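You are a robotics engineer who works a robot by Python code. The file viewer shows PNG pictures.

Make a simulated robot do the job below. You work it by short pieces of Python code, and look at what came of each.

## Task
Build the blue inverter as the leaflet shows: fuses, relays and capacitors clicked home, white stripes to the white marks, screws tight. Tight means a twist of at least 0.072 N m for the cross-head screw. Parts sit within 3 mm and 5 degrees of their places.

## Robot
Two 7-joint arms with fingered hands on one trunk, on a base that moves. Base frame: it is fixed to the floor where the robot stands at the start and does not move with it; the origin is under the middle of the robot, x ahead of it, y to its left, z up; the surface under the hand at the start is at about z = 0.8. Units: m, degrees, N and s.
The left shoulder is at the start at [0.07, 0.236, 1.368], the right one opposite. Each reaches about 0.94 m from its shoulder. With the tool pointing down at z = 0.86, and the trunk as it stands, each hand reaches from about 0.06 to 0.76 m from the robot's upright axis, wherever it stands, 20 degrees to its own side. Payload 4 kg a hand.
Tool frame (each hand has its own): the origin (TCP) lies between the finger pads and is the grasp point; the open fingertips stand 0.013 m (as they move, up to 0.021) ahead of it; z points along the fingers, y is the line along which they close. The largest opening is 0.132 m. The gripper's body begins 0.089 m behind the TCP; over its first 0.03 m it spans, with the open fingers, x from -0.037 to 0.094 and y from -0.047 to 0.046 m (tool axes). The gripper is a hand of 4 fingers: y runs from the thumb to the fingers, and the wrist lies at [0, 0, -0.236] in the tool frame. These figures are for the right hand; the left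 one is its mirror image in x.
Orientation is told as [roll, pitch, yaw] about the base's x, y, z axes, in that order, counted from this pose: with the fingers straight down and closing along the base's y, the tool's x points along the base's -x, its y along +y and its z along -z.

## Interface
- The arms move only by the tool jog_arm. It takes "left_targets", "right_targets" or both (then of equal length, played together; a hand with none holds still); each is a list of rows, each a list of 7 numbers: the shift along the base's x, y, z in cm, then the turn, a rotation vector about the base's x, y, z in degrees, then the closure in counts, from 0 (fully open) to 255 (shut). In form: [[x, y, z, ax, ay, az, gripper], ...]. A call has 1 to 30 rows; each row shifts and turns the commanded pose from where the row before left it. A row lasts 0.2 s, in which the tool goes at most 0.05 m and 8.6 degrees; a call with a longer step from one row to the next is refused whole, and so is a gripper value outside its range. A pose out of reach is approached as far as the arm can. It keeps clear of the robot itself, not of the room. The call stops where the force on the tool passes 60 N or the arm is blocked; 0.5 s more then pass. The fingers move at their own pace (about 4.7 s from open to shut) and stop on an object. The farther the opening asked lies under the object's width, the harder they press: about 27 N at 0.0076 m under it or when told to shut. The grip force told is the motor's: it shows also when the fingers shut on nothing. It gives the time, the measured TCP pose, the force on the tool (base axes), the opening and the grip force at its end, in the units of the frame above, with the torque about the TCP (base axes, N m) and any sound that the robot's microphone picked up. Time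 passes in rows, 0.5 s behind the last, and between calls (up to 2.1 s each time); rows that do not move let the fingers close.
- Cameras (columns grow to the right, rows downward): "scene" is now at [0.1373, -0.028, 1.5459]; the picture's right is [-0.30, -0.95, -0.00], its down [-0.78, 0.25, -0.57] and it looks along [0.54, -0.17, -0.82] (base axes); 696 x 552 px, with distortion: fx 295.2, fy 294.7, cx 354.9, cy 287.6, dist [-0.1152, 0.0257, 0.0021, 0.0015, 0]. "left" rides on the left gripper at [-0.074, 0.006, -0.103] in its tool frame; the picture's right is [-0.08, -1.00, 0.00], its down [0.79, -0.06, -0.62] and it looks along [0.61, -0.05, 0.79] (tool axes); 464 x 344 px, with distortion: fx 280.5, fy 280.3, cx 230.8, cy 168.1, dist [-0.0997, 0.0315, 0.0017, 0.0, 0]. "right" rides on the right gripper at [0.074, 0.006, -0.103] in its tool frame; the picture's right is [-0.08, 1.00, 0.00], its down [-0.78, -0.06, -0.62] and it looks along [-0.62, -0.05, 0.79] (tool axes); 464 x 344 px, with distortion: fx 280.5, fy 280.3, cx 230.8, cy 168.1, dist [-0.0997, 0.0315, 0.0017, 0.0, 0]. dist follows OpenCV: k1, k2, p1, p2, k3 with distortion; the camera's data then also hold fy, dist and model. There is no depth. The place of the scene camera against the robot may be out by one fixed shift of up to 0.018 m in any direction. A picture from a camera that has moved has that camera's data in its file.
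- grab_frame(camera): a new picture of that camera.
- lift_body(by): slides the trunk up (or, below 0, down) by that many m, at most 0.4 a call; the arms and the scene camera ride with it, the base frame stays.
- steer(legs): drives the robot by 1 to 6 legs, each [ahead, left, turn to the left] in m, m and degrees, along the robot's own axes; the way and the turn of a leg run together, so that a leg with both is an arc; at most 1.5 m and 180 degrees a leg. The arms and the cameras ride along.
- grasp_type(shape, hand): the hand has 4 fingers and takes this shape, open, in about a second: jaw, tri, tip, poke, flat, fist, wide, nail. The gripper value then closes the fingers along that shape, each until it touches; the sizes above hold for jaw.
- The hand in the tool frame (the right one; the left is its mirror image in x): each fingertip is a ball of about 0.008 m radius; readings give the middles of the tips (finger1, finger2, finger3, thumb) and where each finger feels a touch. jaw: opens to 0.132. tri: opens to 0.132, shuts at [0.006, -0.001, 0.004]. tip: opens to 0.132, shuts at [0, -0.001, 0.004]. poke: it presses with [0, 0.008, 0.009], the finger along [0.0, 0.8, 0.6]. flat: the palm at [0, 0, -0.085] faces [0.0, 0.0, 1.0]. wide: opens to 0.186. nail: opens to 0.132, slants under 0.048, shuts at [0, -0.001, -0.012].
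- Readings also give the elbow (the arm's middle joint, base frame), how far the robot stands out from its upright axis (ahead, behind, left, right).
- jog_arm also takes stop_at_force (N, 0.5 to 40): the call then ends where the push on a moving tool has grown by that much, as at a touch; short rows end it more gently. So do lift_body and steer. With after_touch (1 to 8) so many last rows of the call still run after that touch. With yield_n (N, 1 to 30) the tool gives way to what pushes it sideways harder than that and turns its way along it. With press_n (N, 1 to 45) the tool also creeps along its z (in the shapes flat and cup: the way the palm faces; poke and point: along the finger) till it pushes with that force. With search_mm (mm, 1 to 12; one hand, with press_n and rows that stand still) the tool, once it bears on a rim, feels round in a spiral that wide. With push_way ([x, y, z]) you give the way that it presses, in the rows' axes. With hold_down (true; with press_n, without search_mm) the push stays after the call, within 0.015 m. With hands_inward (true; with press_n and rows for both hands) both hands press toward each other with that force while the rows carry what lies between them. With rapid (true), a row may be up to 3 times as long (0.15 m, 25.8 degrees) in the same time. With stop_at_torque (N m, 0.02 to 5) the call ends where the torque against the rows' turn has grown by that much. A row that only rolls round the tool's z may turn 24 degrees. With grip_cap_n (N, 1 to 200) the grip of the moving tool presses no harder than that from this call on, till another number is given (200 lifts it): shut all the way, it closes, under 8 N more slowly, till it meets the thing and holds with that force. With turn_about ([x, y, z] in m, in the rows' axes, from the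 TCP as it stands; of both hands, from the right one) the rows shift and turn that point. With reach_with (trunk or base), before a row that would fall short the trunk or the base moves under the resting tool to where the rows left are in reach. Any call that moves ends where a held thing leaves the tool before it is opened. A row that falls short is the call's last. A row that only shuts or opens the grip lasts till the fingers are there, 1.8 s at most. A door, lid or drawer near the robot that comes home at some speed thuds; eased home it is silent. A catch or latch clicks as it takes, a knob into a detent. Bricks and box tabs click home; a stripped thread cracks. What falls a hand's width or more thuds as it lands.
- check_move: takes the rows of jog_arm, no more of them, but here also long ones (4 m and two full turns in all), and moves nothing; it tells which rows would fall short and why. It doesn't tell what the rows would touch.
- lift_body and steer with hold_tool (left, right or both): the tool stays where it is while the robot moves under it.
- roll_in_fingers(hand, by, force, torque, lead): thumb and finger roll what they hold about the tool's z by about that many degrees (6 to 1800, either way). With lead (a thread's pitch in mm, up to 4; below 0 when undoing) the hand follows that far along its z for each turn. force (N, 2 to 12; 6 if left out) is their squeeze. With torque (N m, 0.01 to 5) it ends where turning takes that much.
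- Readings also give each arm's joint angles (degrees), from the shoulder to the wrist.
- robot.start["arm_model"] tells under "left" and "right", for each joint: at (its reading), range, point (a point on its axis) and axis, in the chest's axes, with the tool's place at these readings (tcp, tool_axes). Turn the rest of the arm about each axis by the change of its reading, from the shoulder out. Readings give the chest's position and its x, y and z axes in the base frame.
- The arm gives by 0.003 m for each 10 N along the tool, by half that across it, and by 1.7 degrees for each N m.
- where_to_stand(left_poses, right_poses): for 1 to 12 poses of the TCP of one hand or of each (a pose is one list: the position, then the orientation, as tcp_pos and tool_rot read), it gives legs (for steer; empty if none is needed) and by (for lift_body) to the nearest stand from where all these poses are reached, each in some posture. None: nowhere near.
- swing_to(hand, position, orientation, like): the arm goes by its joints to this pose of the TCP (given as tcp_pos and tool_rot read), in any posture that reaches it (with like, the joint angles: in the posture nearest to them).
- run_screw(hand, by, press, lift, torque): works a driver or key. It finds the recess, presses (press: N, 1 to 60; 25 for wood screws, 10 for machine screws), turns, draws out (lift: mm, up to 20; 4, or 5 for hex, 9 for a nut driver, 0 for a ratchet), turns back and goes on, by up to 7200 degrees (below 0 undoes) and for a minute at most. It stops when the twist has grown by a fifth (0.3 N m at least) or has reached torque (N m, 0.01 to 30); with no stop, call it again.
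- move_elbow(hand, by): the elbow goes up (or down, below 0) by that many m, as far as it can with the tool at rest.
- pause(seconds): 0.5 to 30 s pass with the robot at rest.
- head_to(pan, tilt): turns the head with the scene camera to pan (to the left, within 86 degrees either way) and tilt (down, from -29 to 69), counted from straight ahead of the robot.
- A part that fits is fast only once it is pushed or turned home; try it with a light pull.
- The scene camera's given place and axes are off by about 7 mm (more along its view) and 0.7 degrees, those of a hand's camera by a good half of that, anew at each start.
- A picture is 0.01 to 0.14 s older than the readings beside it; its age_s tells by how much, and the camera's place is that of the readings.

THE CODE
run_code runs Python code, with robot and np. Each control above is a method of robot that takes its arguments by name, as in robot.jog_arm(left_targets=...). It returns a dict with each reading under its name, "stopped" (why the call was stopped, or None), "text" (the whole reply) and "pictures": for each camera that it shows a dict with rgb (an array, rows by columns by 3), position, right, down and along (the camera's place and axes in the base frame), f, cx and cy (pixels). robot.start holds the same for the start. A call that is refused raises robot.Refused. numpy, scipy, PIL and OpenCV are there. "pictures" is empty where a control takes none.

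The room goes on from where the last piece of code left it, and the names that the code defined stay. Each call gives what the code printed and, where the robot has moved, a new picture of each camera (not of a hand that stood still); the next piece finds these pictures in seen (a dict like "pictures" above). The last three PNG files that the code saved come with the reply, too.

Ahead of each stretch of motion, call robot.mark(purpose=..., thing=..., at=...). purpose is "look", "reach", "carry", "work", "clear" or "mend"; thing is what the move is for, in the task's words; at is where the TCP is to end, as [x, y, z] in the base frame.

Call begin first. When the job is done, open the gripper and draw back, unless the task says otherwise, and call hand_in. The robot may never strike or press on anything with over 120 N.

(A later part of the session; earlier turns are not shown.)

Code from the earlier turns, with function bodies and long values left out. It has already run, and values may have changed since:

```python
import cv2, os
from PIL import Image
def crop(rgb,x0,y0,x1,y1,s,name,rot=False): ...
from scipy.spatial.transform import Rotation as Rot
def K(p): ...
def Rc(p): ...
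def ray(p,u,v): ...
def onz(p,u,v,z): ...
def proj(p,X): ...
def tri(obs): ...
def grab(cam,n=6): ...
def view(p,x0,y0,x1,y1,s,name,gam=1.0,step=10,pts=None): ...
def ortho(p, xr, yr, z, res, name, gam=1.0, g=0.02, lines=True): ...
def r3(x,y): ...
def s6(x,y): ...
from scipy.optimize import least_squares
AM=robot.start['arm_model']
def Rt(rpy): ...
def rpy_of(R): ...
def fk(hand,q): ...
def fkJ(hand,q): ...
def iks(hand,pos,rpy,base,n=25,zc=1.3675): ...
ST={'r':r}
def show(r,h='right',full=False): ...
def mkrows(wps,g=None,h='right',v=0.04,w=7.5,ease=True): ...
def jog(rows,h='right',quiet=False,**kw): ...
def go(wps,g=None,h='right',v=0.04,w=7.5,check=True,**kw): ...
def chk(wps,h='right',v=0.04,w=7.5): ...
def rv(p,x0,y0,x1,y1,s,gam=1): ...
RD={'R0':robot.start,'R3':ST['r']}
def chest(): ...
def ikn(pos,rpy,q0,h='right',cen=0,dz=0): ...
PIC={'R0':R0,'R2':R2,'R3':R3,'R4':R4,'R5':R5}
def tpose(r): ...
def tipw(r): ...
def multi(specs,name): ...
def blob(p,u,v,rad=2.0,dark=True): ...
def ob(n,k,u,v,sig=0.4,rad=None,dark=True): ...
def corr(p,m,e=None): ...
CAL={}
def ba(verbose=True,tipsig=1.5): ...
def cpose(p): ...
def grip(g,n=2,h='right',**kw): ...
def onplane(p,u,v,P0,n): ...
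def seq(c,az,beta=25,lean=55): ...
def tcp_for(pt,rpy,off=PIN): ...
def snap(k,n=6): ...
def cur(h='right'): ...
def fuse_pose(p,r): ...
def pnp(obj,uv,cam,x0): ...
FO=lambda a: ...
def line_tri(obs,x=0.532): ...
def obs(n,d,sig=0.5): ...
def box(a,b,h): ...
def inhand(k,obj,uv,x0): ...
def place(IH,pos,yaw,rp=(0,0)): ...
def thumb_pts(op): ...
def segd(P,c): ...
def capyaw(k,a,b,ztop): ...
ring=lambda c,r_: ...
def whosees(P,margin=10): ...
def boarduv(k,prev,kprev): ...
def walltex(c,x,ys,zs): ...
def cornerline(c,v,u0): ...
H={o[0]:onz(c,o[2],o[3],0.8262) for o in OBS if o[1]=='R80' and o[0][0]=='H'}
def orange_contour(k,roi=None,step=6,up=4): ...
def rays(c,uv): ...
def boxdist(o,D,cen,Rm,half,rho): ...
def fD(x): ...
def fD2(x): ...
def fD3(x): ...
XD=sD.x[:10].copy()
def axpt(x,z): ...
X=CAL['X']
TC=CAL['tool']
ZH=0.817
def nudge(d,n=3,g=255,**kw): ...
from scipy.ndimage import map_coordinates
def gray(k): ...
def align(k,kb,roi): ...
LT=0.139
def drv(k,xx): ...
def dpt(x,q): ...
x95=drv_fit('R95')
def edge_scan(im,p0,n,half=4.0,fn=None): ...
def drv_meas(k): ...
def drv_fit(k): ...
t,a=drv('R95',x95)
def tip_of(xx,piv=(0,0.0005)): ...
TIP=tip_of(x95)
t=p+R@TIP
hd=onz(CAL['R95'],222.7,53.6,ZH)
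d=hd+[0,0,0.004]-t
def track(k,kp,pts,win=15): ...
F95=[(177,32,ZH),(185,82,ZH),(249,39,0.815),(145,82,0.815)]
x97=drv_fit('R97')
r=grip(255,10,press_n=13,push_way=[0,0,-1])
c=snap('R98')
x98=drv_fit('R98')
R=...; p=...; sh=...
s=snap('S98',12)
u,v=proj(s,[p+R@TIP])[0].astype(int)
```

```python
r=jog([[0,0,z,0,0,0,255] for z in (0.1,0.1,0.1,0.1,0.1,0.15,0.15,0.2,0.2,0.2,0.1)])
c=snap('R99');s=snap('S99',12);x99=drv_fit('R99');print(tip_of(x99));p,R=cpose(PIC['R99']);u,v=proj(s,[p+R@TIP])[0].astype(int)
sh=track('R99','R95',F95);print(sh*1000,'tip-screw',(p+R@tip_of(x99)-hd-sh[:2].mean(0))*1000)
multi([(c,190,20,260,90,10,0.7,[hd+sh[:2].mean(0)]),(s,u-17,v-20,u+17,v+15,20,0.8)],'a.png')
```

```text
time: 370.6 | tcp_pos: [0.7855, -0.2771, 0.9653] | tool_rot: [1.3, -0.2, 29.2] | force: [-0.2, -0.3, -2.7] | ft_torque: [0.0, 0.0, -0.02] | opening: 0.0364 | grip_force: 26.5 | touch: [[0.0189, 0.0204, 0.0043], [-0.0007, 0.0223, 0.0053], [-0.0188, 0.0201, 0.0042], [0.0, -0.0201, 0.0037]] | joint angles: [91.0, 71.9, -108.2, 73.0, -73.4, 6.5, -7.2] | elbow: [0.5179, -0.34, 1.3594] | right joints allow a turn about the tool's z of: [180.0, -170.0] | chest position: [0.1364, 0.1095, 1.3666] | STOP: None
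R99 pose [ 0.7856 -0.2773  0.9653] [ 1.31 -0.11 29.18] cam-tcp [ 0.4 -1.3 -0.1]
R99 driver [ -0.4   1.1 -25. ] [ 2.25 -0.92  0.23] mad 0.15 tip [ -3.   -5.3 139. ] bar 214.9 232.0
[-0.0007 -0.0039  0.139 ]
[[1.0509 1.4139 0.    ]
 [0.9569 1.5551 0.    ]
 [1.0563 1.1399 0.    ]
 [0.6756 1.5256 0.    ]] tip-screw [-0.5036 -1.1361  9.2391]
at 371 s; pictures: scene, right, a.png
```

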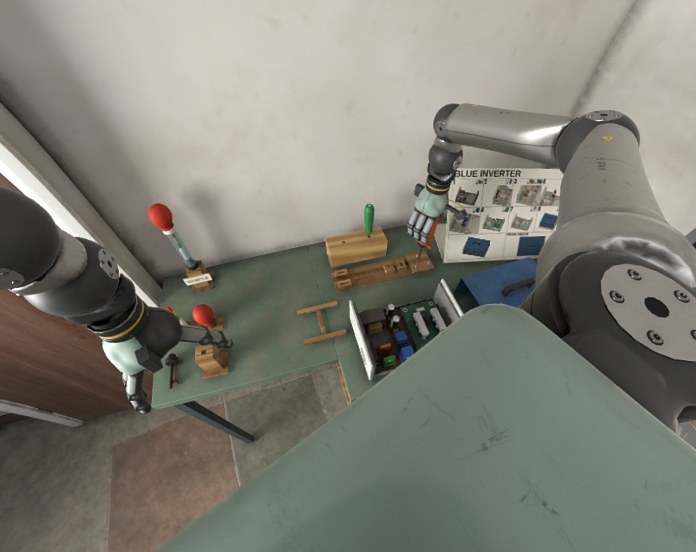

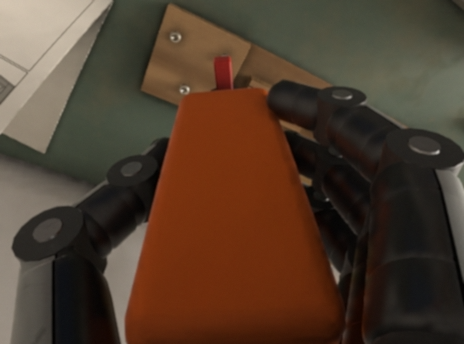

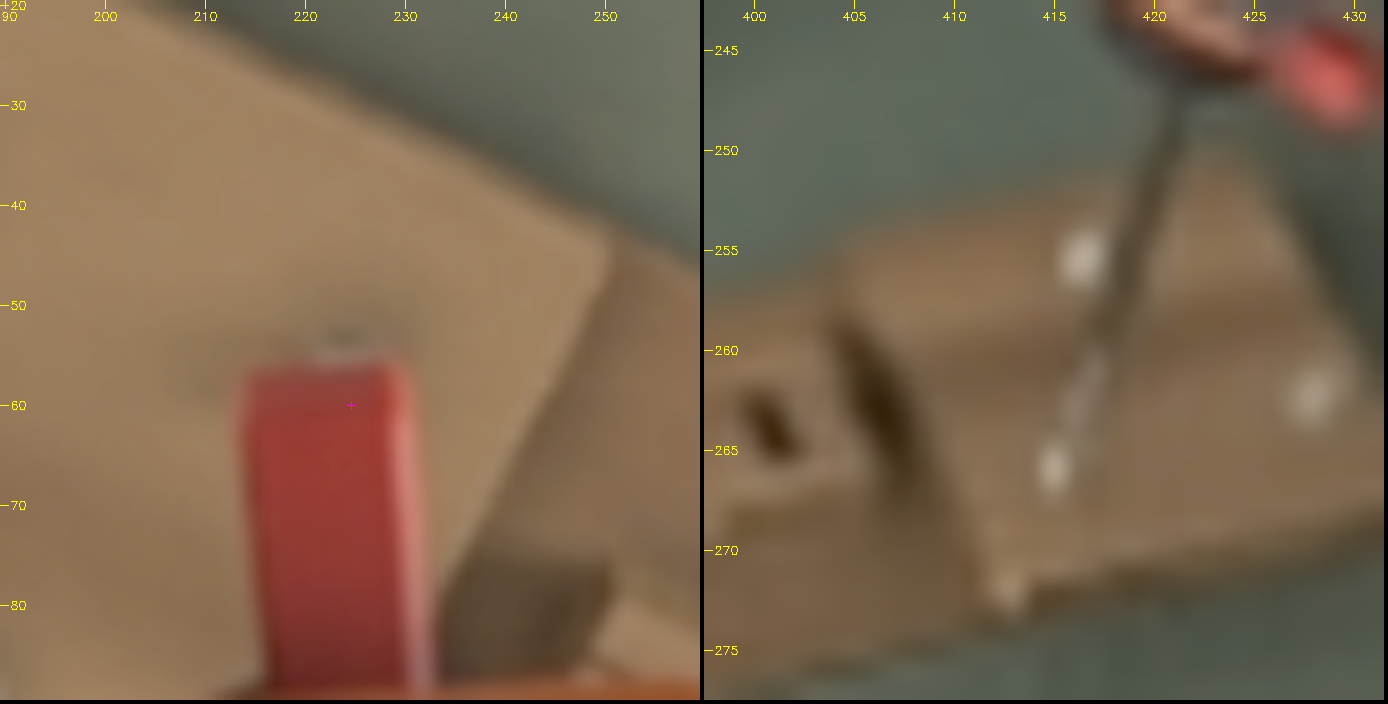

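```python
cC,RC=chest();qL0=np.array(ST['r']['left_joint angles']);rgL=np.array(AM['left']['range']);print(rgL)
def fkw(h,q):
    x,R,pts=fk(h,q);return RC@x+cC,RC@R,pts@RC.T+cC
print(fkw('left',qL0)[0],fkw('left',qL0)[2])
CL=np.array([-0.074,0.006,-0.103]);RLc=np.array([[-0.08,-1,0],[0.79,-0.06,-0.62],[0.61,-0.05,0.79]])
HP=np.array([[a,b,c_] for a in(-0.035,0.035) for b in(-0.085,0.085) for c_ in(0.015,-0.05)]+[[-0.095,b,c_] for b in(-0.03,0.03) for c_ in(-0.085,-0.125)]+[[a,b,-0.2] for a in(-0.05,0.05) for b in(-0.05,0.05)])
TG=np.array([X['sc1'],X['sc2'],X['sc3'],X['sc1']+[0,0,0.04],H['HFL'],H['HFR']])
def luv(p,R,P):
    d=((np.array(P)-p)@R-CL)@RLc.T;return np.c_[230.8+280*d[:,0]/d[:,2],168+280*d[:,1]/d[:,2]],d[:,2]
def cost(q,ymin=-0.06):
    p,R,pts=fkw('left',q);uv,dz=luv(p,R,TG);hp=HP@R.T+p;cam=p+R@CL;m=np.minimum(q-rgL[:,0],rgL[:,1]-q)
    return np.r_[np.linalg.norm(cam-TG[0])*10,(cam[2]-0.82)*3,np.maximum(0,np.abs(uv[:,0]-235)-(110+np.clip((70-uv[:,1])*5,0,90)))*0.05,np.maximum(0,np.abs(uv[:,1]-172)-150)*0.05,np.maximum(0,0.1-dz)*100,np.maximum(0,ymin-hp[:,1])*200,np.maximum(0,0.925-hp[:,2])*200,np.maximum(0,12-m)*0.3,(q-qL0)*0.002]
rs=np.random.RandomState(1);sol=[]
for i in range(24):
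    q=np.clip(np.array([100,20,-100,40,-30,0,-80])+rs.randn(7)*[30,20,50,15,25,30,90],rgL[:,0]+5,rgL[:,1]-5)
    s_=least_squares(cost,q,bounds=(rgL[:,0],rgL[:,1]),max_nfev=80);sol.append((s_.cost,s_.x))
sol.sort(key=lambda a:a[0])
for c_,q in sol[:10]:
    p,R,pts=fkw('left',q);print(round(c_,2),q.round(0),p.round(3),rpy_of(R).round(0),'cam',(p+R@CL).round(3),round(np.linalg.norm(p+R@CL-TG[0]),3),'elbow',pts[3].round(2),luv(p,R,TG)[0].round(0).tolist())
```

```text
[[ -66.  170.]
 [ -23.  147.]
 [-147.  147.]
 [   2.  144.]
 [ -84.   84.]
 [-115.  115.]
 [-172.  172.]]
[0.4873 0.3103 1.1132] [[0.1421 0.286  1.367 ]
 [0.117  0.3548 1.3671]
 [0.1812 0.415  1.4229]
 [0.3547 0.5362 1.5466]
 [0.4618 0.3061 1.4237]
 [0.487  0.3098 1.3495]
 [0.4871 0.3099 1.2945]]
8.77 [  72.  -11. -101.   49.  -24.   24.  -53.] [ 0.747 -0.028  0.988] [-32.  50.  64.] cam [0.742 0.099 0.985] 0.415 elbow [0.45 0.37 1.26] [[214.0, 20.0], [214.0, 34.0], [241.0, 21.0], [222.0, 50.0], [60.0, 20.0], [95.0, 53.0]]
8.77 [ 70. -11. -98.  48. -28.  22. -56.] [ 0.747 -0.028  0.989] [-32.  50.  64.] cam [0.742 0.099 0.986] 0.415 elbow [0.45 0.37 1.25] [[214.0, 20.0], [213.0, 34.0], [241.0, 21.0], [222.0, 50.0], [60.0, 20.0], [95.0, 53.0]]
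8.79 [ 67. -11. -90.  47. -34.  19. -64.] [ 0.745 -0.028  0.988] [-32.  50.  64.] cam [0.74  0.099 0.986] 0.415 elbow [0.44 0.37 1.24] [[215.0, 20.0], [215.0, 35.0], [242.0, 21.0], [223.0, 50.0], [62.0, 21.0], [96.0, 53.0]]
8.83 [  71.  -10. -100.   53.  -25.   21.  -54.] [ 0.742 -0.028  0.989] [-33.  49.  64.] cam [0.736 0.099 0.987] 0.416 elbow [0.45 0.38 1.25] [[216.0, 20.0], [215.0, 34.0], [243.0, 20.0], [225.0, 49.0], [64.0, 21.0], [98.0, 54.0]]
8.85 [  79.  -11. -119.   55.   -6.   24.  -34.] [ 0.739 -0.028  0.989] [-33.  50.  64.] cam [0.734 0.099 0.987] 0.416 elbow [0.46 0.38 1.29] [[218.0, 20.0], [218.0, 34.0], [245.0, 21.0], [227.0, 50.0], [67.0, 20.0], [100.0, 53.0]]
8.86 [ 69.  -9. -95.  53. -29.  19. -57.] [ 0.736 -0.028  0.989] [-32.  50.  65.] cam [0.73  0.099 0.986] 0.417 elbow [0.44 0.38 1.24] [[221.0, 20.0], [220.0, 34.0], [248.0, 21.0], [230.0, 49.0], [72.0, 18.0], [104.0, 51.0]]
8.94 [  58.  -11. -100.   38.   -2.   56. -160.] [ 0.691 -0.043  1.013] [-88. -37.  -0.] cam [0.752 0.06  1.056] 0.415 elbow [0.42 0.36 1.19] [[52.0, 56.0], [71.0, 46.0], [34.0, 20.0], [74.0, 36.0], [122.0, 192.0], [143.0, 153.0]]
8.94 [  58.  -11. -100.   38.   -2.   56. -160.] [ 0.691 -0.043  1.013] [-88. -37.  -0.] cam [0.752 0.06  1.056] 0.415 elbow [0.42 0.36 1.19] [[52.0, 56.0], [71.0, 46.0], [34.0, 20.0], [74.0, 36.0], [122.0, 192.0], [143.0, 153.0]]
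8.94 [  58.  -11. -100.   38.   -2.   56. -160.] [ 0.691 -0.043  1.013] [-88. -37.  -0.] cam [0.752 0.06  1.056] 0.415 elbow [0.42 0.36 1.19] [[52.0, 56.0], [71.0, 46.0], [34.0, 20.0], [74.0, 36.0], [122.0, 192.0], [143.0, 153.0]]
9.41 [ 53. -12. -61.  47. -56.   5.  95.] [ 0.705 -0.03   0.983] [  28.  -57. -114.] cam [0.681 0.023 1.096] 0.423 elbow [0.41 0.36 1.18] [[203.0, 45.0], [206.0, 21.0], [178.0, 35.0], [194.0, 20.0], [323.0, 93.0], [320.0, 38.0]]
at 371 s; pictures: none, as the robot has not moved
```

```python
BOX=[((0.47,-0.29,0.7),(0.675,-0.01,0.905)),((0.868,-0.21,0.7),(0.945,-0.015,0.875)),((0.45,-1,0.7),(1.0,0.7,0.825)),((0.89,-0.175,0.8),(0.935,-0.135,0.995)),((0.70,-0.35,0.91),(0.85,-0.21,1.3)),((0.998,-1,0),(1.2,1,2))]
def sdbox(P):
    o=[]
    for a,b in BOX:
        a=np.array(a);b=np.array(b);q=np.abs(P-(a+b)/2)-(b-a)/2;o.append(np.linalg.norm(np.maximum(q,0),axis=1)+np.minimum(q.max(1),0))
    return np.min(o,0)
SPH=np.array([[a,b,c_,0.012] for a in(-0.023,0.023) for b in(0.074,) for c_ in(0.005,-0.04)]+[[0,-0.076,c_,0.012] for c_ in(0.005,-0.04)]+[[-0.075,0.006,-0.11,0.03],[0,0,-0.11,0.055],[0,0,-0.17,0.05],[0,0,-0.236,0.06]])
def clear_left(q):
    p,R,pts=fkw('left',q);P=SPH[:,:3]@R.T+p;arm=np.array([pts[3]+(pts[4]-pts[3])*a for a in np.linspace(0,1,6)])
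    return np.r_[sdbox(P)-SPH[:,3],sdbox(arm)-0.055]
TG2=np.array([X['sc1'],X['sc2'],X['sc3'],X['sc1']+[0,0,0.04]])
def cost2(q):
    p,R,pts=fkw('left',q);uv,dz=luv(p,R,TG2);cam=p+R@CL;m=np.minimum(q-rgL[:,0],rgL[:,1]-q)
    return np.r_[np.linalg.norm(cam-TG[0])*10,(cam[2]-0.82)*4,np.maximum(0,np.abs(uv[:,0]-235)-(110+np.clip((70-uv[:,1])*5,0,70)))*0.05,np.maximum(0,np.abs(uv[:,1]-172)-150)*0.05,np.maximum(0,0.1-dz)*100,np.maximum(0,0.025-clear_left(q))*200,np.maximum(0,np.array([10,7,10,22,10,10,10])-m)*0.3,(q-qL0)*0.002]
sol=[]
for i in range(24):
    q=np.clip(np.array([70,-10,-100,40,-30,20,-80])+rs.randn(7)*[15,10,40,15,25,30,90],rgL[:,0]+5,rgL[:,1]-5)
    s_=least_squares(cost2,q,bounds=(rgL[:,0],rgL[:,1]),max_nfev=60);sol.append((s_.cost,s_.x))
sol.sort(key=lambda a:a[0])
for c_,q in sol[:10]:
    p,R,pts=fkw('left',q);print(round(c_,2),q.round(0),p.round(3),rpy_of(R).round(0),'cam',(p+R@CL).round(3),round(np.linalg.norm(p+R@CL-TG[0]),3),'elbow',pts[3].round(2),luv(p,R,TG2)[0].round(0).tolist())
print(tri([(CAL['R64'],440.3,140.3),(CAL['R49'],138.7,56.8),(CAL['R86'],226.8,52)]))
print(tri([(CAL['R64'],407,166),(CAL['R86'],241.7,26),(CAL['R88'],211,30),(CAL['R93'],250.3,48)]))
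```

```text
5.25 [ 47. -17. -86.  56. -17.  -4.  -0.] [ 0.682 -0.162  0.959] [  58.   40. -177.] cam [ 0.582 -0.084  0.957] 0.315 elbow [0.39 0.31 1.15] [[316.0, 31.0], [285.0, 18.0], [307.0, 53.0], [287.0, 62.0]]
5.34 [ 44. -17. -82.  53. -19.   5.  -6.] [ 0.676 -0.168  0.971] [  67.   40. -175.] cam [ 0.582 -0.084  0.958] 0.315 elbow [0.38 0.31 1.14] [[361.0, 30.0], [329.0, 14.0], [349.0, 52.0], [327.0, 60.0]]
5.44 [ 51. -18. -93.  50.   3.  -9. -71.] [ 0.778 -0.103  0.973] [-61.  48.  68.] cam [0.723 0.009 0.947] 0.321 elbow [0.4  0.31 1.16] [[52.0, 20.0], [55.0, 42.0], [93.0, 19.0], [81.0, 62.0]]
5.45 [  52.  -17. -101.   49.   11.   -2.  -84.] [ 0.763 -0.115  0.981] [-75.  34.  50.] cam [0.733 0.006 0.957] 0.32 elbow [0.4  0.31 1.16] [[55.0, 33.0], [67.0, 53.0], [91.0, 17.0], [93.0, 64.0]]
5.53 [ 45. -17. -88.  57. -14. -15. 151.] [ 0.685 -0.149  0.93 ] [-22. -58. -30.] cam [ 0.674 -0.091  1.043] 0.314 elbow [0.38 0.31 1.14] [[213.0, 56.0], [241.0, 38.0], [202.0, 21.0], [222.0, 25.0]]
5.67 [ 38. -17. -75.  57. -22. -13. 131.] [ 0.671 -0.154  0.933] [-17. -61. -42.] cam [ 0.66  -0.095  1.045] 0.318 elbow [0.35 0.3  1.12] [[184.0, 57.0], [210.0, 36.0], [169.0, 24.0], [186.0, 25.0]]
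5.8 [  57.  -18. -106.   49.   -3.    6. -153.] [ 0.716 -0.126  0.94 ] [-62. -35.  10.] cam [ 0.736 -0.028  1.018] 0.324 elbow [0.41 0.32 1.19] [[196.0, 72.0], [220.0, 69.0], [197.0, 35.0], [224.0, 57.0]]
5.86 [ 41. -17. -70.  51. -33.  13. -24.] [ 0.653 -0.155  0.987] [  73.   45. -180.] cam [ 0.575 -0.058  0.959] 0.336 elbow [0.37 0.31 1.13] [[416.0, 31.0], [383.0, 19.0], [406.0, 55.0], [379.0, 63.0]]
6.07 [  65.  -17. -102.   51.  -19.   11.  -19.] [ 0.715 -0.102  0.956] [ 12.  57. 123.] cam [0.66  0.012 0.949] 0.342 elbow [0.43 0.33 1.22] [[244.0, 19.0], [227.0, 30.0], [263.0, 37.0], [238.0, 57.0]]
6.13 [ 60. -15. -91.  52. -27.   7. -31.] [ 0.706 -0.103  0.957] [ 10.  58. 120.] cam [0.654 0.012 0.949] 0.345 elbow [0.42 0.34 1.2 ] [[255.0, 18.0], [237.0, 29.0], [274.0, 36.0], [249.0, 56.0]]
(array([ 0.7861, -0.2775,  0.8187]), [0.6, 0.7, 1.1])
(array([ 0.7664, -0.2619,  0.8113]), [0.9, 0.9, 0.2, 0.3])
at 371 s; pictures: none, as the robot has not moved
```

```python
F95=[(177,32,ZH),(185,82,ZH),(249,39,0.8125),(145,82,0.8125),(169,3,0.8125),(52,144,0.802)]
def locate(k,kp,pts,win=15):
    a=cv2.cvtColor(PIC[kp]['rgb'],cv2.COLOR_RGB2GRAY);b=cv2.cvtColor(PIC[k]['rgb'],cv2.COLOR_RGB2GRAY);b=np.clip(b*(a.mean()/b.mean()),0,255).astype(np.uint8)
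    W=np.array([onz(CAL[kp],*q) for q in pts]);g=np.float32(proj(CAL[k],W)).reshape(-1,1,2)
    n,st,er=cv2.calcOpticalFlowPyrLK(a,b,np.float32([q[:2] for q in pts]).reshape(-1,1,2),g.copy(),winSize=(win,win),maxLevel=0,flags=cv2.OPTFLOW_USE_INITIAL_FLOW);n=n.reshape(-1,2)
    s_=least_squares(lambda t:(proj(CAL[k],W-t*0.001)-n).ravel(),[0,0,0],loss='soft_l1',f_scale=0.2);return s_.x*0.001,np.abs(s_.fun).max().round(2)
def rep(k):
    xx=drv_fit(k);e,m=locate(k,'R95',F95);p,R=cpose(PIC[k]);print(k,'corr',(e*1000).round(1),m,'tcp z',round((p+e)[2]*1000,1),'tip in tool',(tip_of(xx)*1000).round(1),'tip-screw',((p+e+R@tip_of(xx)-hd)*1000).round(1));return p+e+R@tip_of(xx)-hd
for k in ['R93','R94','R96','R97','R98']: rep(k)
o=rep('R99');p,R=cpose(PIC['R99']);d=-o+R[:,0]*0.0033;d[2]=-0.004
r=nudge(d,2,quiet=True)
r=jog([[0,0,-0.07,0,0,0,255]]*14,stop_at_force=2.5);snap('R100');o=rep('R100');print(R.T@o*1000)
s=snap('S100',12);multi([(CAL['R100'],190,20,260,90,10,0.7),(s,398,245,432,280,20,0.8)],'a.png')
```

```text
R93 driver [  0.    1.1 -25.2] [ 2.29 -1.58  0.16] mad 0.16 tip [ -4.5  -5.4 139. ] bar 214.8 231.9
R93 corr [-0.5  0.2  0.1] 0.48 tcp z 955.6 tip in tool [ -2.4  -3.9 139. ] tip-screw [-0.   0.8 -0.4]
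R94 driver [ -0.2   1.1 -24.9] [ 2.24 -1.4   0.16] mad 0.16 tip [ -4.2  -5.3 139. ] bar 214.9 232.0
R94 corr [ 1.3  0.  -0.5] 0.48 tcp z 955.5 tip in tool [ -1.8  -3.8 139. ] tip-screw [ 0.2  0.7 -0.5]
R96 driver [ -0.1   1.  -25. ] [ 2.13 -1.27  0.2 ] mad 0.16 tip [ -3.7  -5.1 139. ] bar 215.3 232.1
R96 corr [ 0.6  0.1 -0.2] 0.48 tcp z 959.2 tip in tool [ -1.7  -3.5 139. ] tip-screw [ 0.4 -0.6  3.1]
R97 driver [  0.2   1.2 -26.1] [ 1.98 -0.98  0.24] mad 0.14 tip [ -2.6  -4.5 139. ] bar 215.1 232.0
R97 corr [-0.1 -0.   0.4] 0.77 tcp z 955.9 tip in tool [ -1.7  -3.5 139. ] tip-screw [ 0.5  0.2 -0.2]
R98 driver [ -0.7   1.3 -24.4] [ 2.51 -1.    0.08] mad 0.33 tip [ -3.6  -5.9 139. ] bar 214.8 232.0
R98 corr [-0.3  0.4  0.4] 0.47 tcp z 954.9 tip in tool [ -0.2  -4.5 139. ] tip-screw [ 1.6  0.4 -1.2]
R99 driver [ -0.4   1.1 -25. ] [ 2.25 -0.92  0.23] mad 0.15 tip [ -3.   -5.3 139. ] bar 214.9 232.0
R99 corr [-1.  -1.4  0.3] 1.04 tcp z 965.6 tip in tool [ -0.7  -3.9 139. ] tip-screw [-0.5 -1.1  9.5]
time: 373.5 | tcp_pos: [0.783, -0.2796, 0.9584] | tool_rot: [1.3, -0.2, 29.2] | force: [0.5, 0.6, -1.9] | ft_torque: [0.01, 0.01, 0.0] | opening: 0.0364 | grip_force: 27.4 | touch: [[0.0194, 0.0202, 0.0046], [0.0, 0.0213, 0.0054], [-0.019, 0.0202, 0.0047], [-0.0004, -0.0197, 0.0031]] | joint angles: [90.0, 71.9, -108.3, 73.3, -72.4, 6.4, -6.9] | elbow: [0.5151, -0.3391, 1.3571] | right joints allow a turn about the tool's z of: [180.0, -170.0] | chest position: [0.1362, 0.1096, 1.3666] | stopped in row 8 (right hand): the force on the tool changed by as much as was asked; the commanded pose now lies on the row's line, as far along as the tool got | STOP: stopped in row 8 (right hand): the force on the tool changed by as much as was asked; the commanded pose now lies on the row's line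, as far along as the tool got
R100 pose [ 0.7831 -0.2794  0.9584] [ 1.3  -0.14 29.2 ] cam-tcp [ 0.4  1.4 -0.3]
R100 driver [ -0.6   1.1 -24.5] [ 2.32 -0.91  0.2 ] mad 0.19 tip [ -3.1  -5.6 139. ] bar 214.9 232.0
R100 corr [-0.4  1.1 -0.8] 0.34 tcp z 957.5 tip in tool [ -0.4  -3.9 139. ] tip-screw [-2.6 -0.8  1.5]
[ 2.6742  0.6025 -1.4817]
at 373 s; pictures: scene, right, a.png
```

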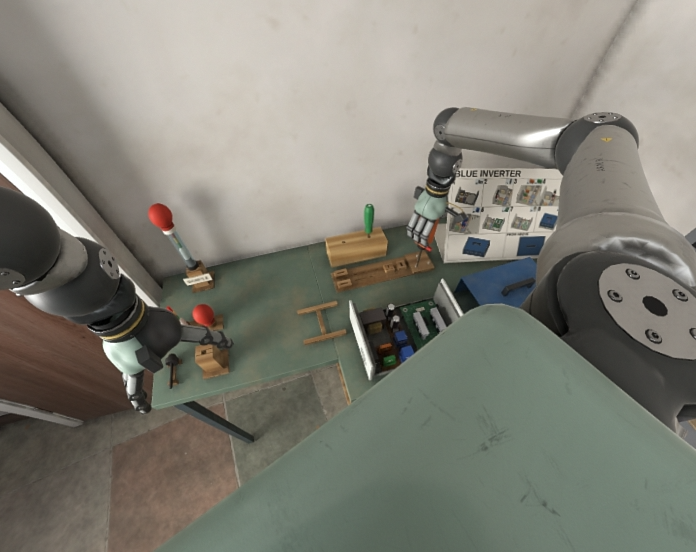

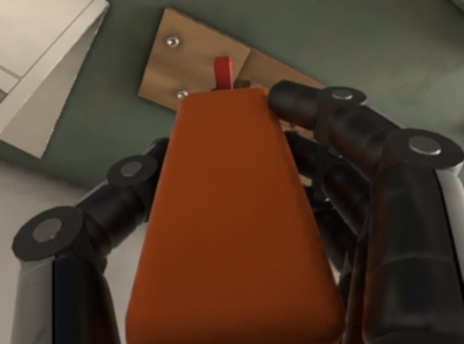

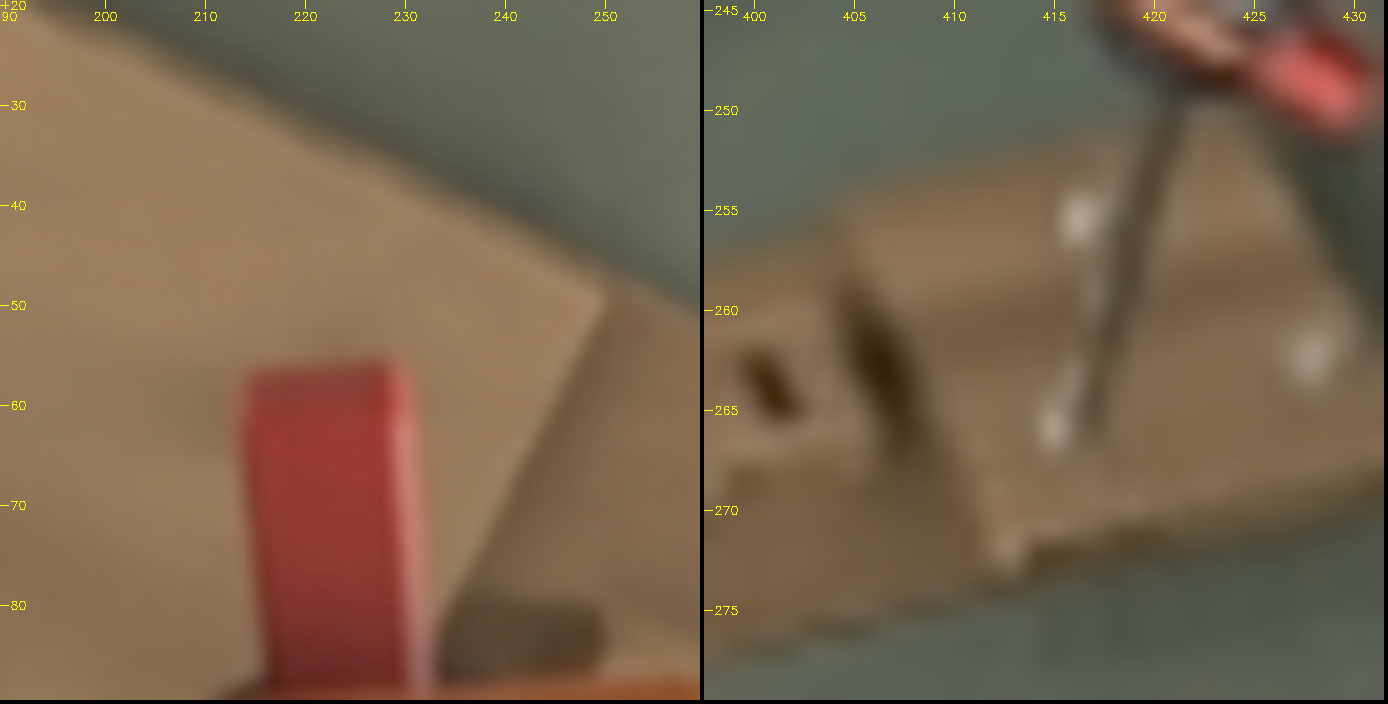

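```python
multi([(CAL['S85'],440,160,560,270,8,0.9),(CAL['R0'],125,235,195,300,7,0.8)],'a.png')
multi([(CAL['R49'],0,0,220,180,4,0.7),(CAL['R50'],0,0,220,200,3,0.7),(CAL['R64'],390,30,464,180,5,0.7)],'b.png')
multi([(CAL['R86'],0,40,130,230,5,0.8),(CAL['R93'],120,0,340,150,3,0.7)],'c.png')
```

```text
at 373 s; pictures: a.png, b.png, c.png
```

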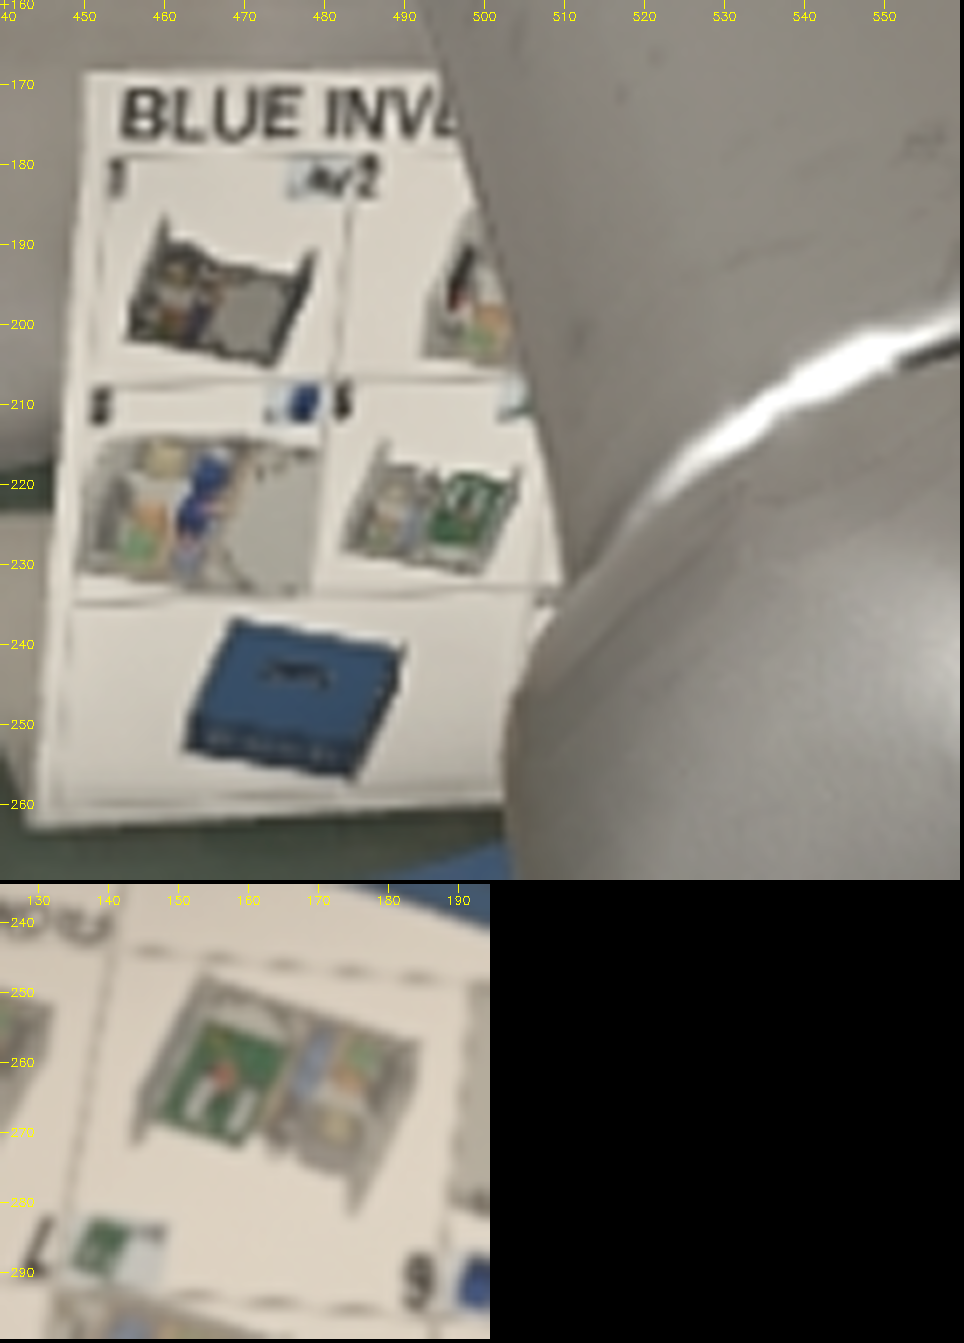

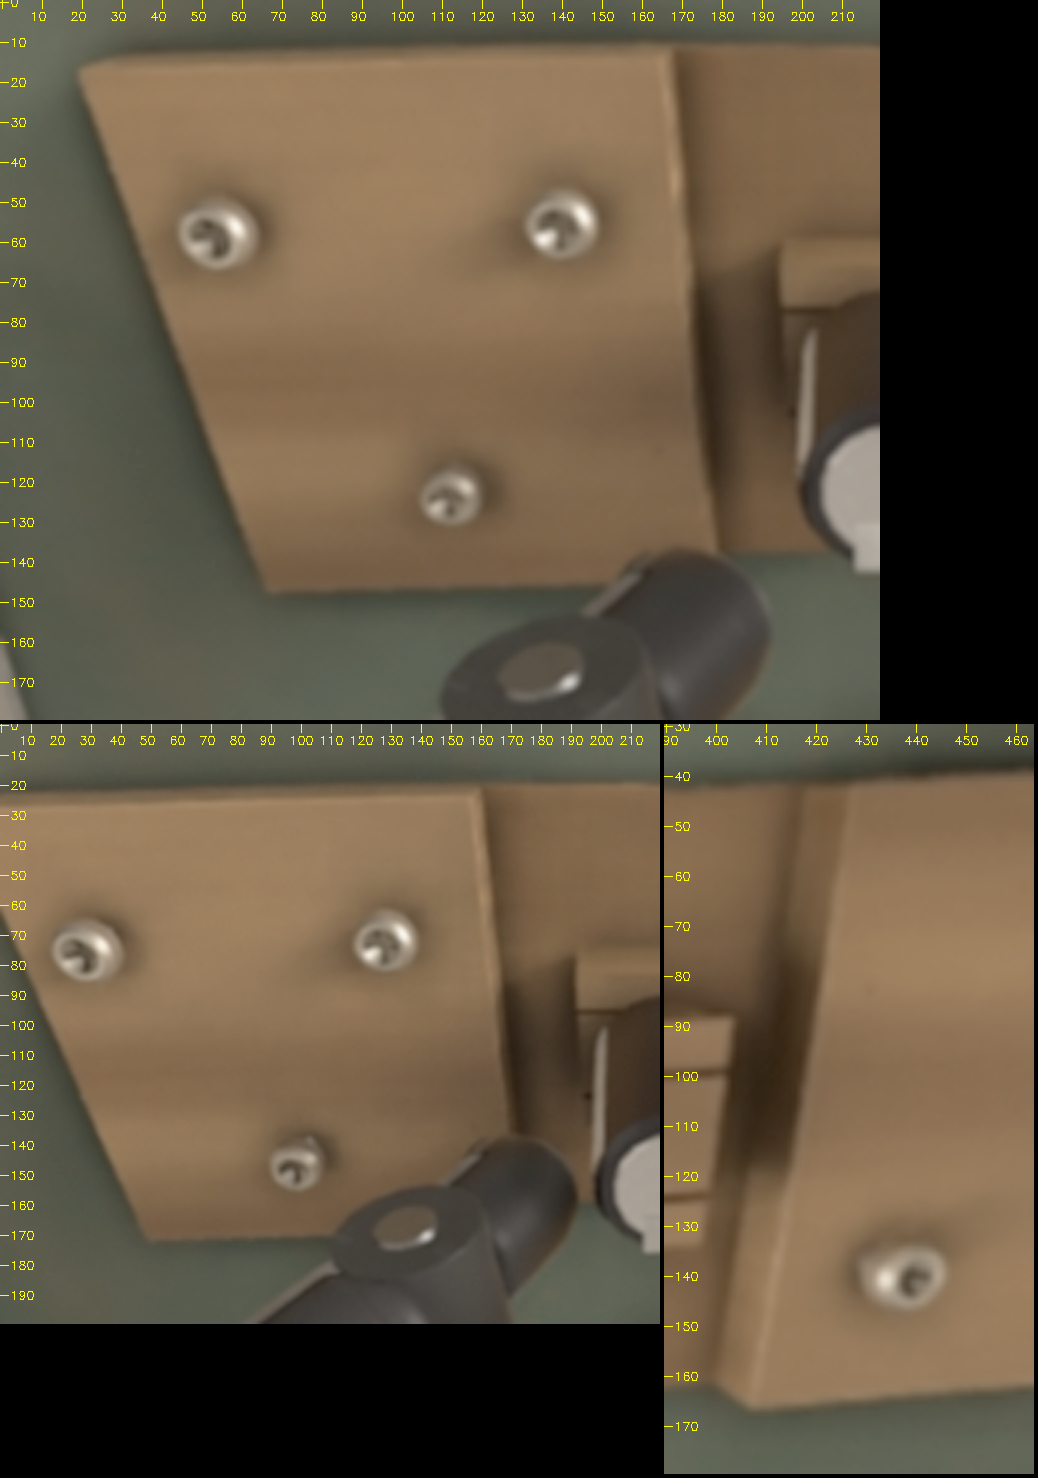

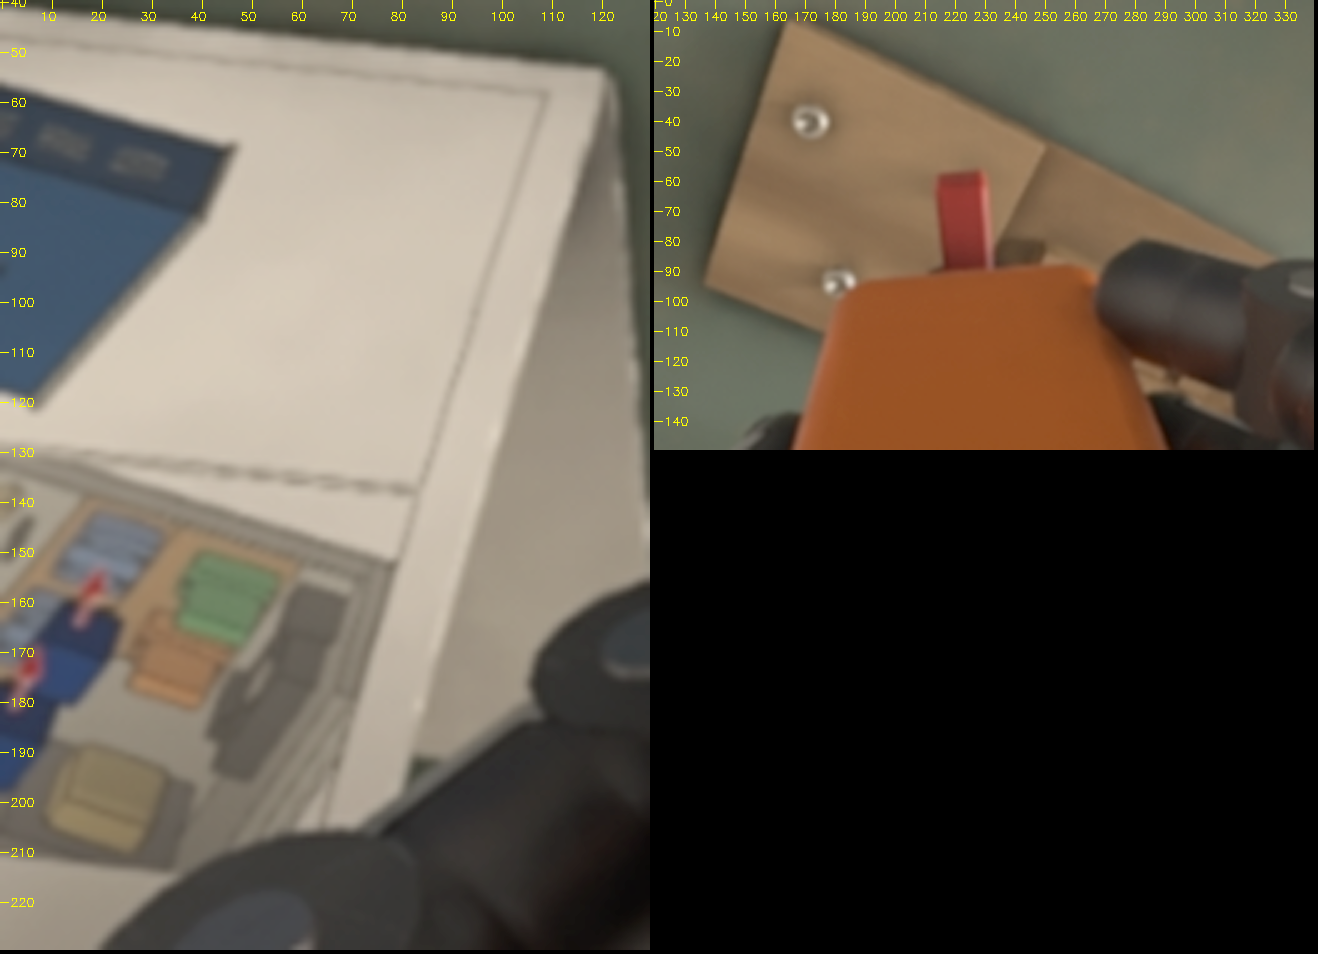

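```python
C0=np.array([0.0003,0.0004,0]);d=(C0-o)*100
r=jog([[0,0,0.15,0,0,0,255],[d[0]/2,d[1]/2,0,0,0,0,255],[d[0]/2,d[1]/2,0,0,0,0,255],[0,0,-0.1,0,0,0,255],[0,0,-0.1,0,0,0,255]],quiet=True);snap('R101');o=rep('R101')
r=grip(255,6,press_n=4,push_way=[0,0,-1]);snap('R102');o=rep('R102');snap('S102',12)
```

```text
R101 pose [ 0.785  -0.2782  0.9586] [ 1.29 -0.13 29.2 ] cam-tcp [ 1.6 -0.7 -1.5]
R101 driver [ -0.4   1.1 -24.6] [ 2.34 -1.1   0.21] mad 0.17 tip [ -3.6  -5.6 139. ] bar 214.9 232.0
R101 corr [ 0.4  0.3 -0.7] 0.7 tcp z 957.8 tip in tool [ -0.9  -4.  139. ] tip-screw [ 0.7 -0.2  1.8]
time: 376.1 | tcp_pos: [0.786, -0.2759, 0.9543] | tool_rot: [1.3, -0.3, 29.2] | force: [-0.6, 0.0, 1.4] | mean force: [0.06, -0.01, -0.18] | ft_torque: [0.04, -0.01, 0.02] | opening: 0.0364 | grip_force: 27.4 | touch: [[0.019, 0.0211, 0.0051], [-0.0001, 0.022, 0.0053], [-0.0195, 0.0206, 0.0045], [-0.0002, -0.0201, 0.0028]] | joint angles: [89.4, 71.2, -108.1, 72.3, -71.9, 6.6, -7.1] | elbow: [0.5186, -0.3412, 1.3551] | right joints allow a turn about the tool's z of: [180.0, -170.0] | chest position: [0.1359, 0.1099, 1.3666] | STOP: None
R102 pose [ 0.786  -0.2761  0.9545] [ 1.3  -0.18 29.18] cam-tcp [ 0.1 -1.2  1.1]
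R102 driver [ -0.4   1.1 -24.6] [ 2.37 -1.4   0.27] mad 0.17 tip [ -4.3  -5.7 139. ] bar 214.9 232.0
R102 corr [-0.3 -0.9  0.8] 0.47 tcp z 955.2 tip in tool [ -1.4  -3.9 139. ] tip-screw [ 1.4  1.  -0.8]
at 376 s; pictures: scene, right
```

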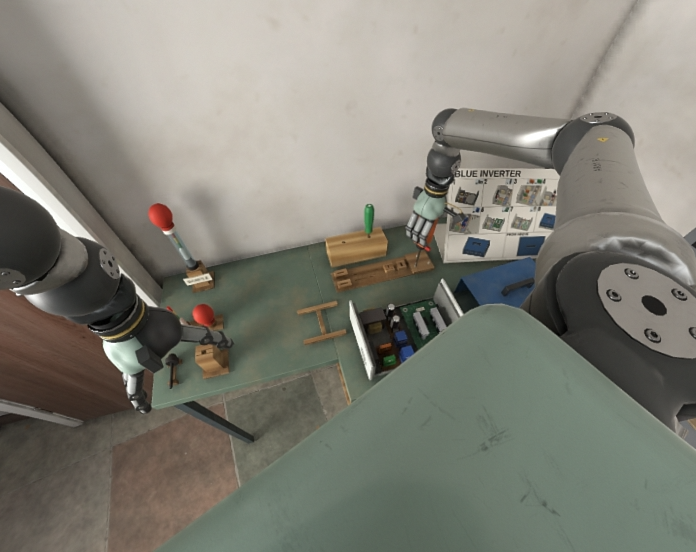

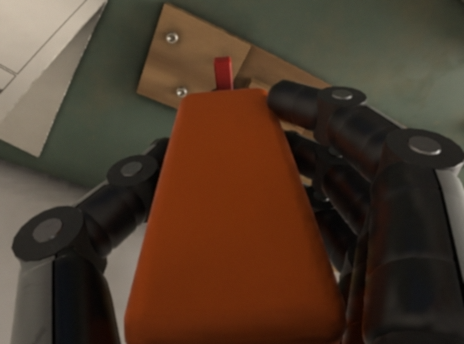

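```python
r=jog([[0.01,0.01,0.08,0,0,0,255]]*7);snap('R103');o=rep('R103');s=snap('S103',12)
multi([(CAL[k],408,257,424,273,22,0.8) for k in ['S95','S102','S103','S99']]+[(CAL[k],210,45,240,65,12,0.7) for k in ['R102','R103','R96','R101']],'a.png')
for k in ['S89','S91','S93','S98','S99','S100','S102','S103']: print(k,np.array(blob(PIC[k],415,266,1.2,False))+align(k,'S89',(330,266,402,292)))
```

```text
time: 377.8 | tcp_pos: [0.7875, -0.2768, 0.9593] | tool_rot: [1.3, -0.3, 29.2] | force: [0.5, 0.0, -3.2] | ft_torque: [0.02, -0.04, 0.0] | opening: 0.0364 | grip_force: 27.3 | touch: [[0.0197, 0.0214, 0.005], [0.0002, 0.0217, 0.005], [-0.0193, 0.0194, 0.0051], [-0.0001, -0.0204, 0.0033]] | joint angles: [90.0, 71.3, -107.8, 72.5, -72.7, 6.5, -7.1] | elbow: [0.5183, -0.3388, 1.3604] | right joints allow a turn about the tool's z of: [180.0, -170.0] | chest position: [0.1365, 0.1095, 1.3666] | STOP: None
R103 pose [ 0.7874 -0.2768  0.9594] [ 1.28 -0.21 29.19] cam-tcp [-0.4  0.1  0.9]
R103 driver [ -0.1   1.3 -26.4] [ 2.11 -0.61  0.24] mad 0.13 tip [ -1.8  -4.8 139. ] bar 214.9 232.0
R103 corr [-0.9  0.3  0.4] 0.44 tcp z 959.8 tip in tool [ -0.7  -3.8 139. ] tip-screw [1.7 1.2 3.8]
S89 [414.94 265.94]
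S91 [415.0684 266.0356]
S93 [414.9319 266.3266]
S98 [414.9135 266.1482]
S99 [415.0724 265.9251]
S100 [415.0849 265.8137]
S102 [414.1746 265.5465]
S103 [414.3244 265.2808]
at 378 s; pictures: scene, right, a.png
```

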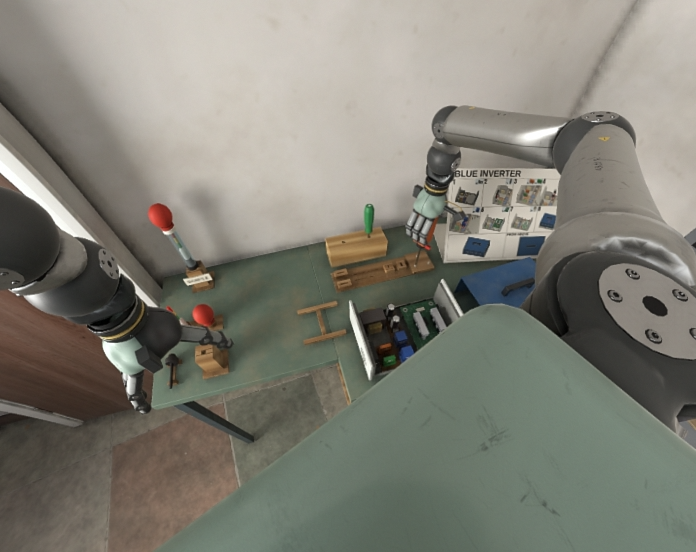

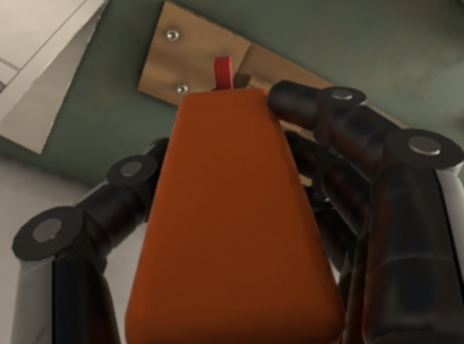

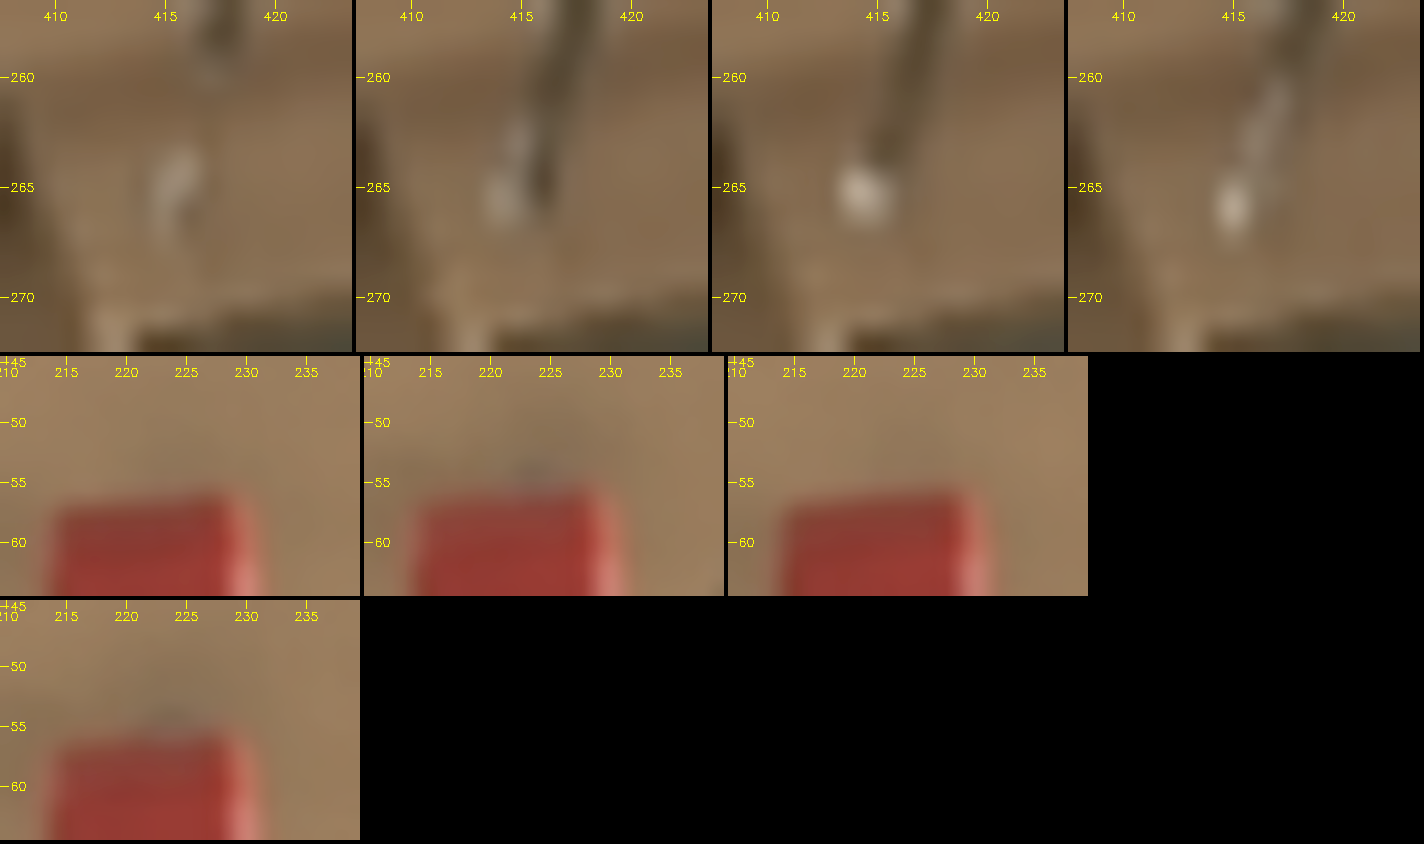

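```python
def orth(k,xr,yr,z,res,gam=0.7,g=0.005): return ortho(CAL[k],xr,yr,z,res,'/tmp/o.bmp',gam=gam,g=g)
ims=[orth(k,(0.776,0.797),(-0.335,-0.265),0.817,0.00005) for k in ['R86','R95','R51']]
Image.fromarray(np.vstack(ims)).save('a.png')
for k in ['S72','S77','S79','S80','S81','S85','S86','S88','S89','S95','S103']:
    sh=align(k,'S89',(330,266,402,292));print(k,(np.array(blob(PIC[k],415.3,265.3,2.2,False))+sh).round(2),(np.array(blob(PIC[k],427.8,262.3,2.2,False))+sh).round(2))
print(hd)
```

```text
S72 [415.54 267.01] [429.91 262.89]
S77 [413.13 265.48] [425.88 262.48]
S79 [414.39 265.98] [429.51 263.23]
S80 [416.39 263.09] [425.76 261.09]
S81 [414.64 265.46] [427.76 262.21]
S85 [414.79 265.34] [427.66 261.71]
S86 [414.47 265.55] [428.09 262.05]
S88 [414.76 265.82] [428.14 262.07]
S89 [414.94 265.69] [428.06 261.94]
S95 [415.29 264.55] [428.17 261.93]
S103 [414.2  265.41] [428.2  262.03]
[ 0.7862 -0.2778  0.817 ]
at 378 s; pictures: a.png
```

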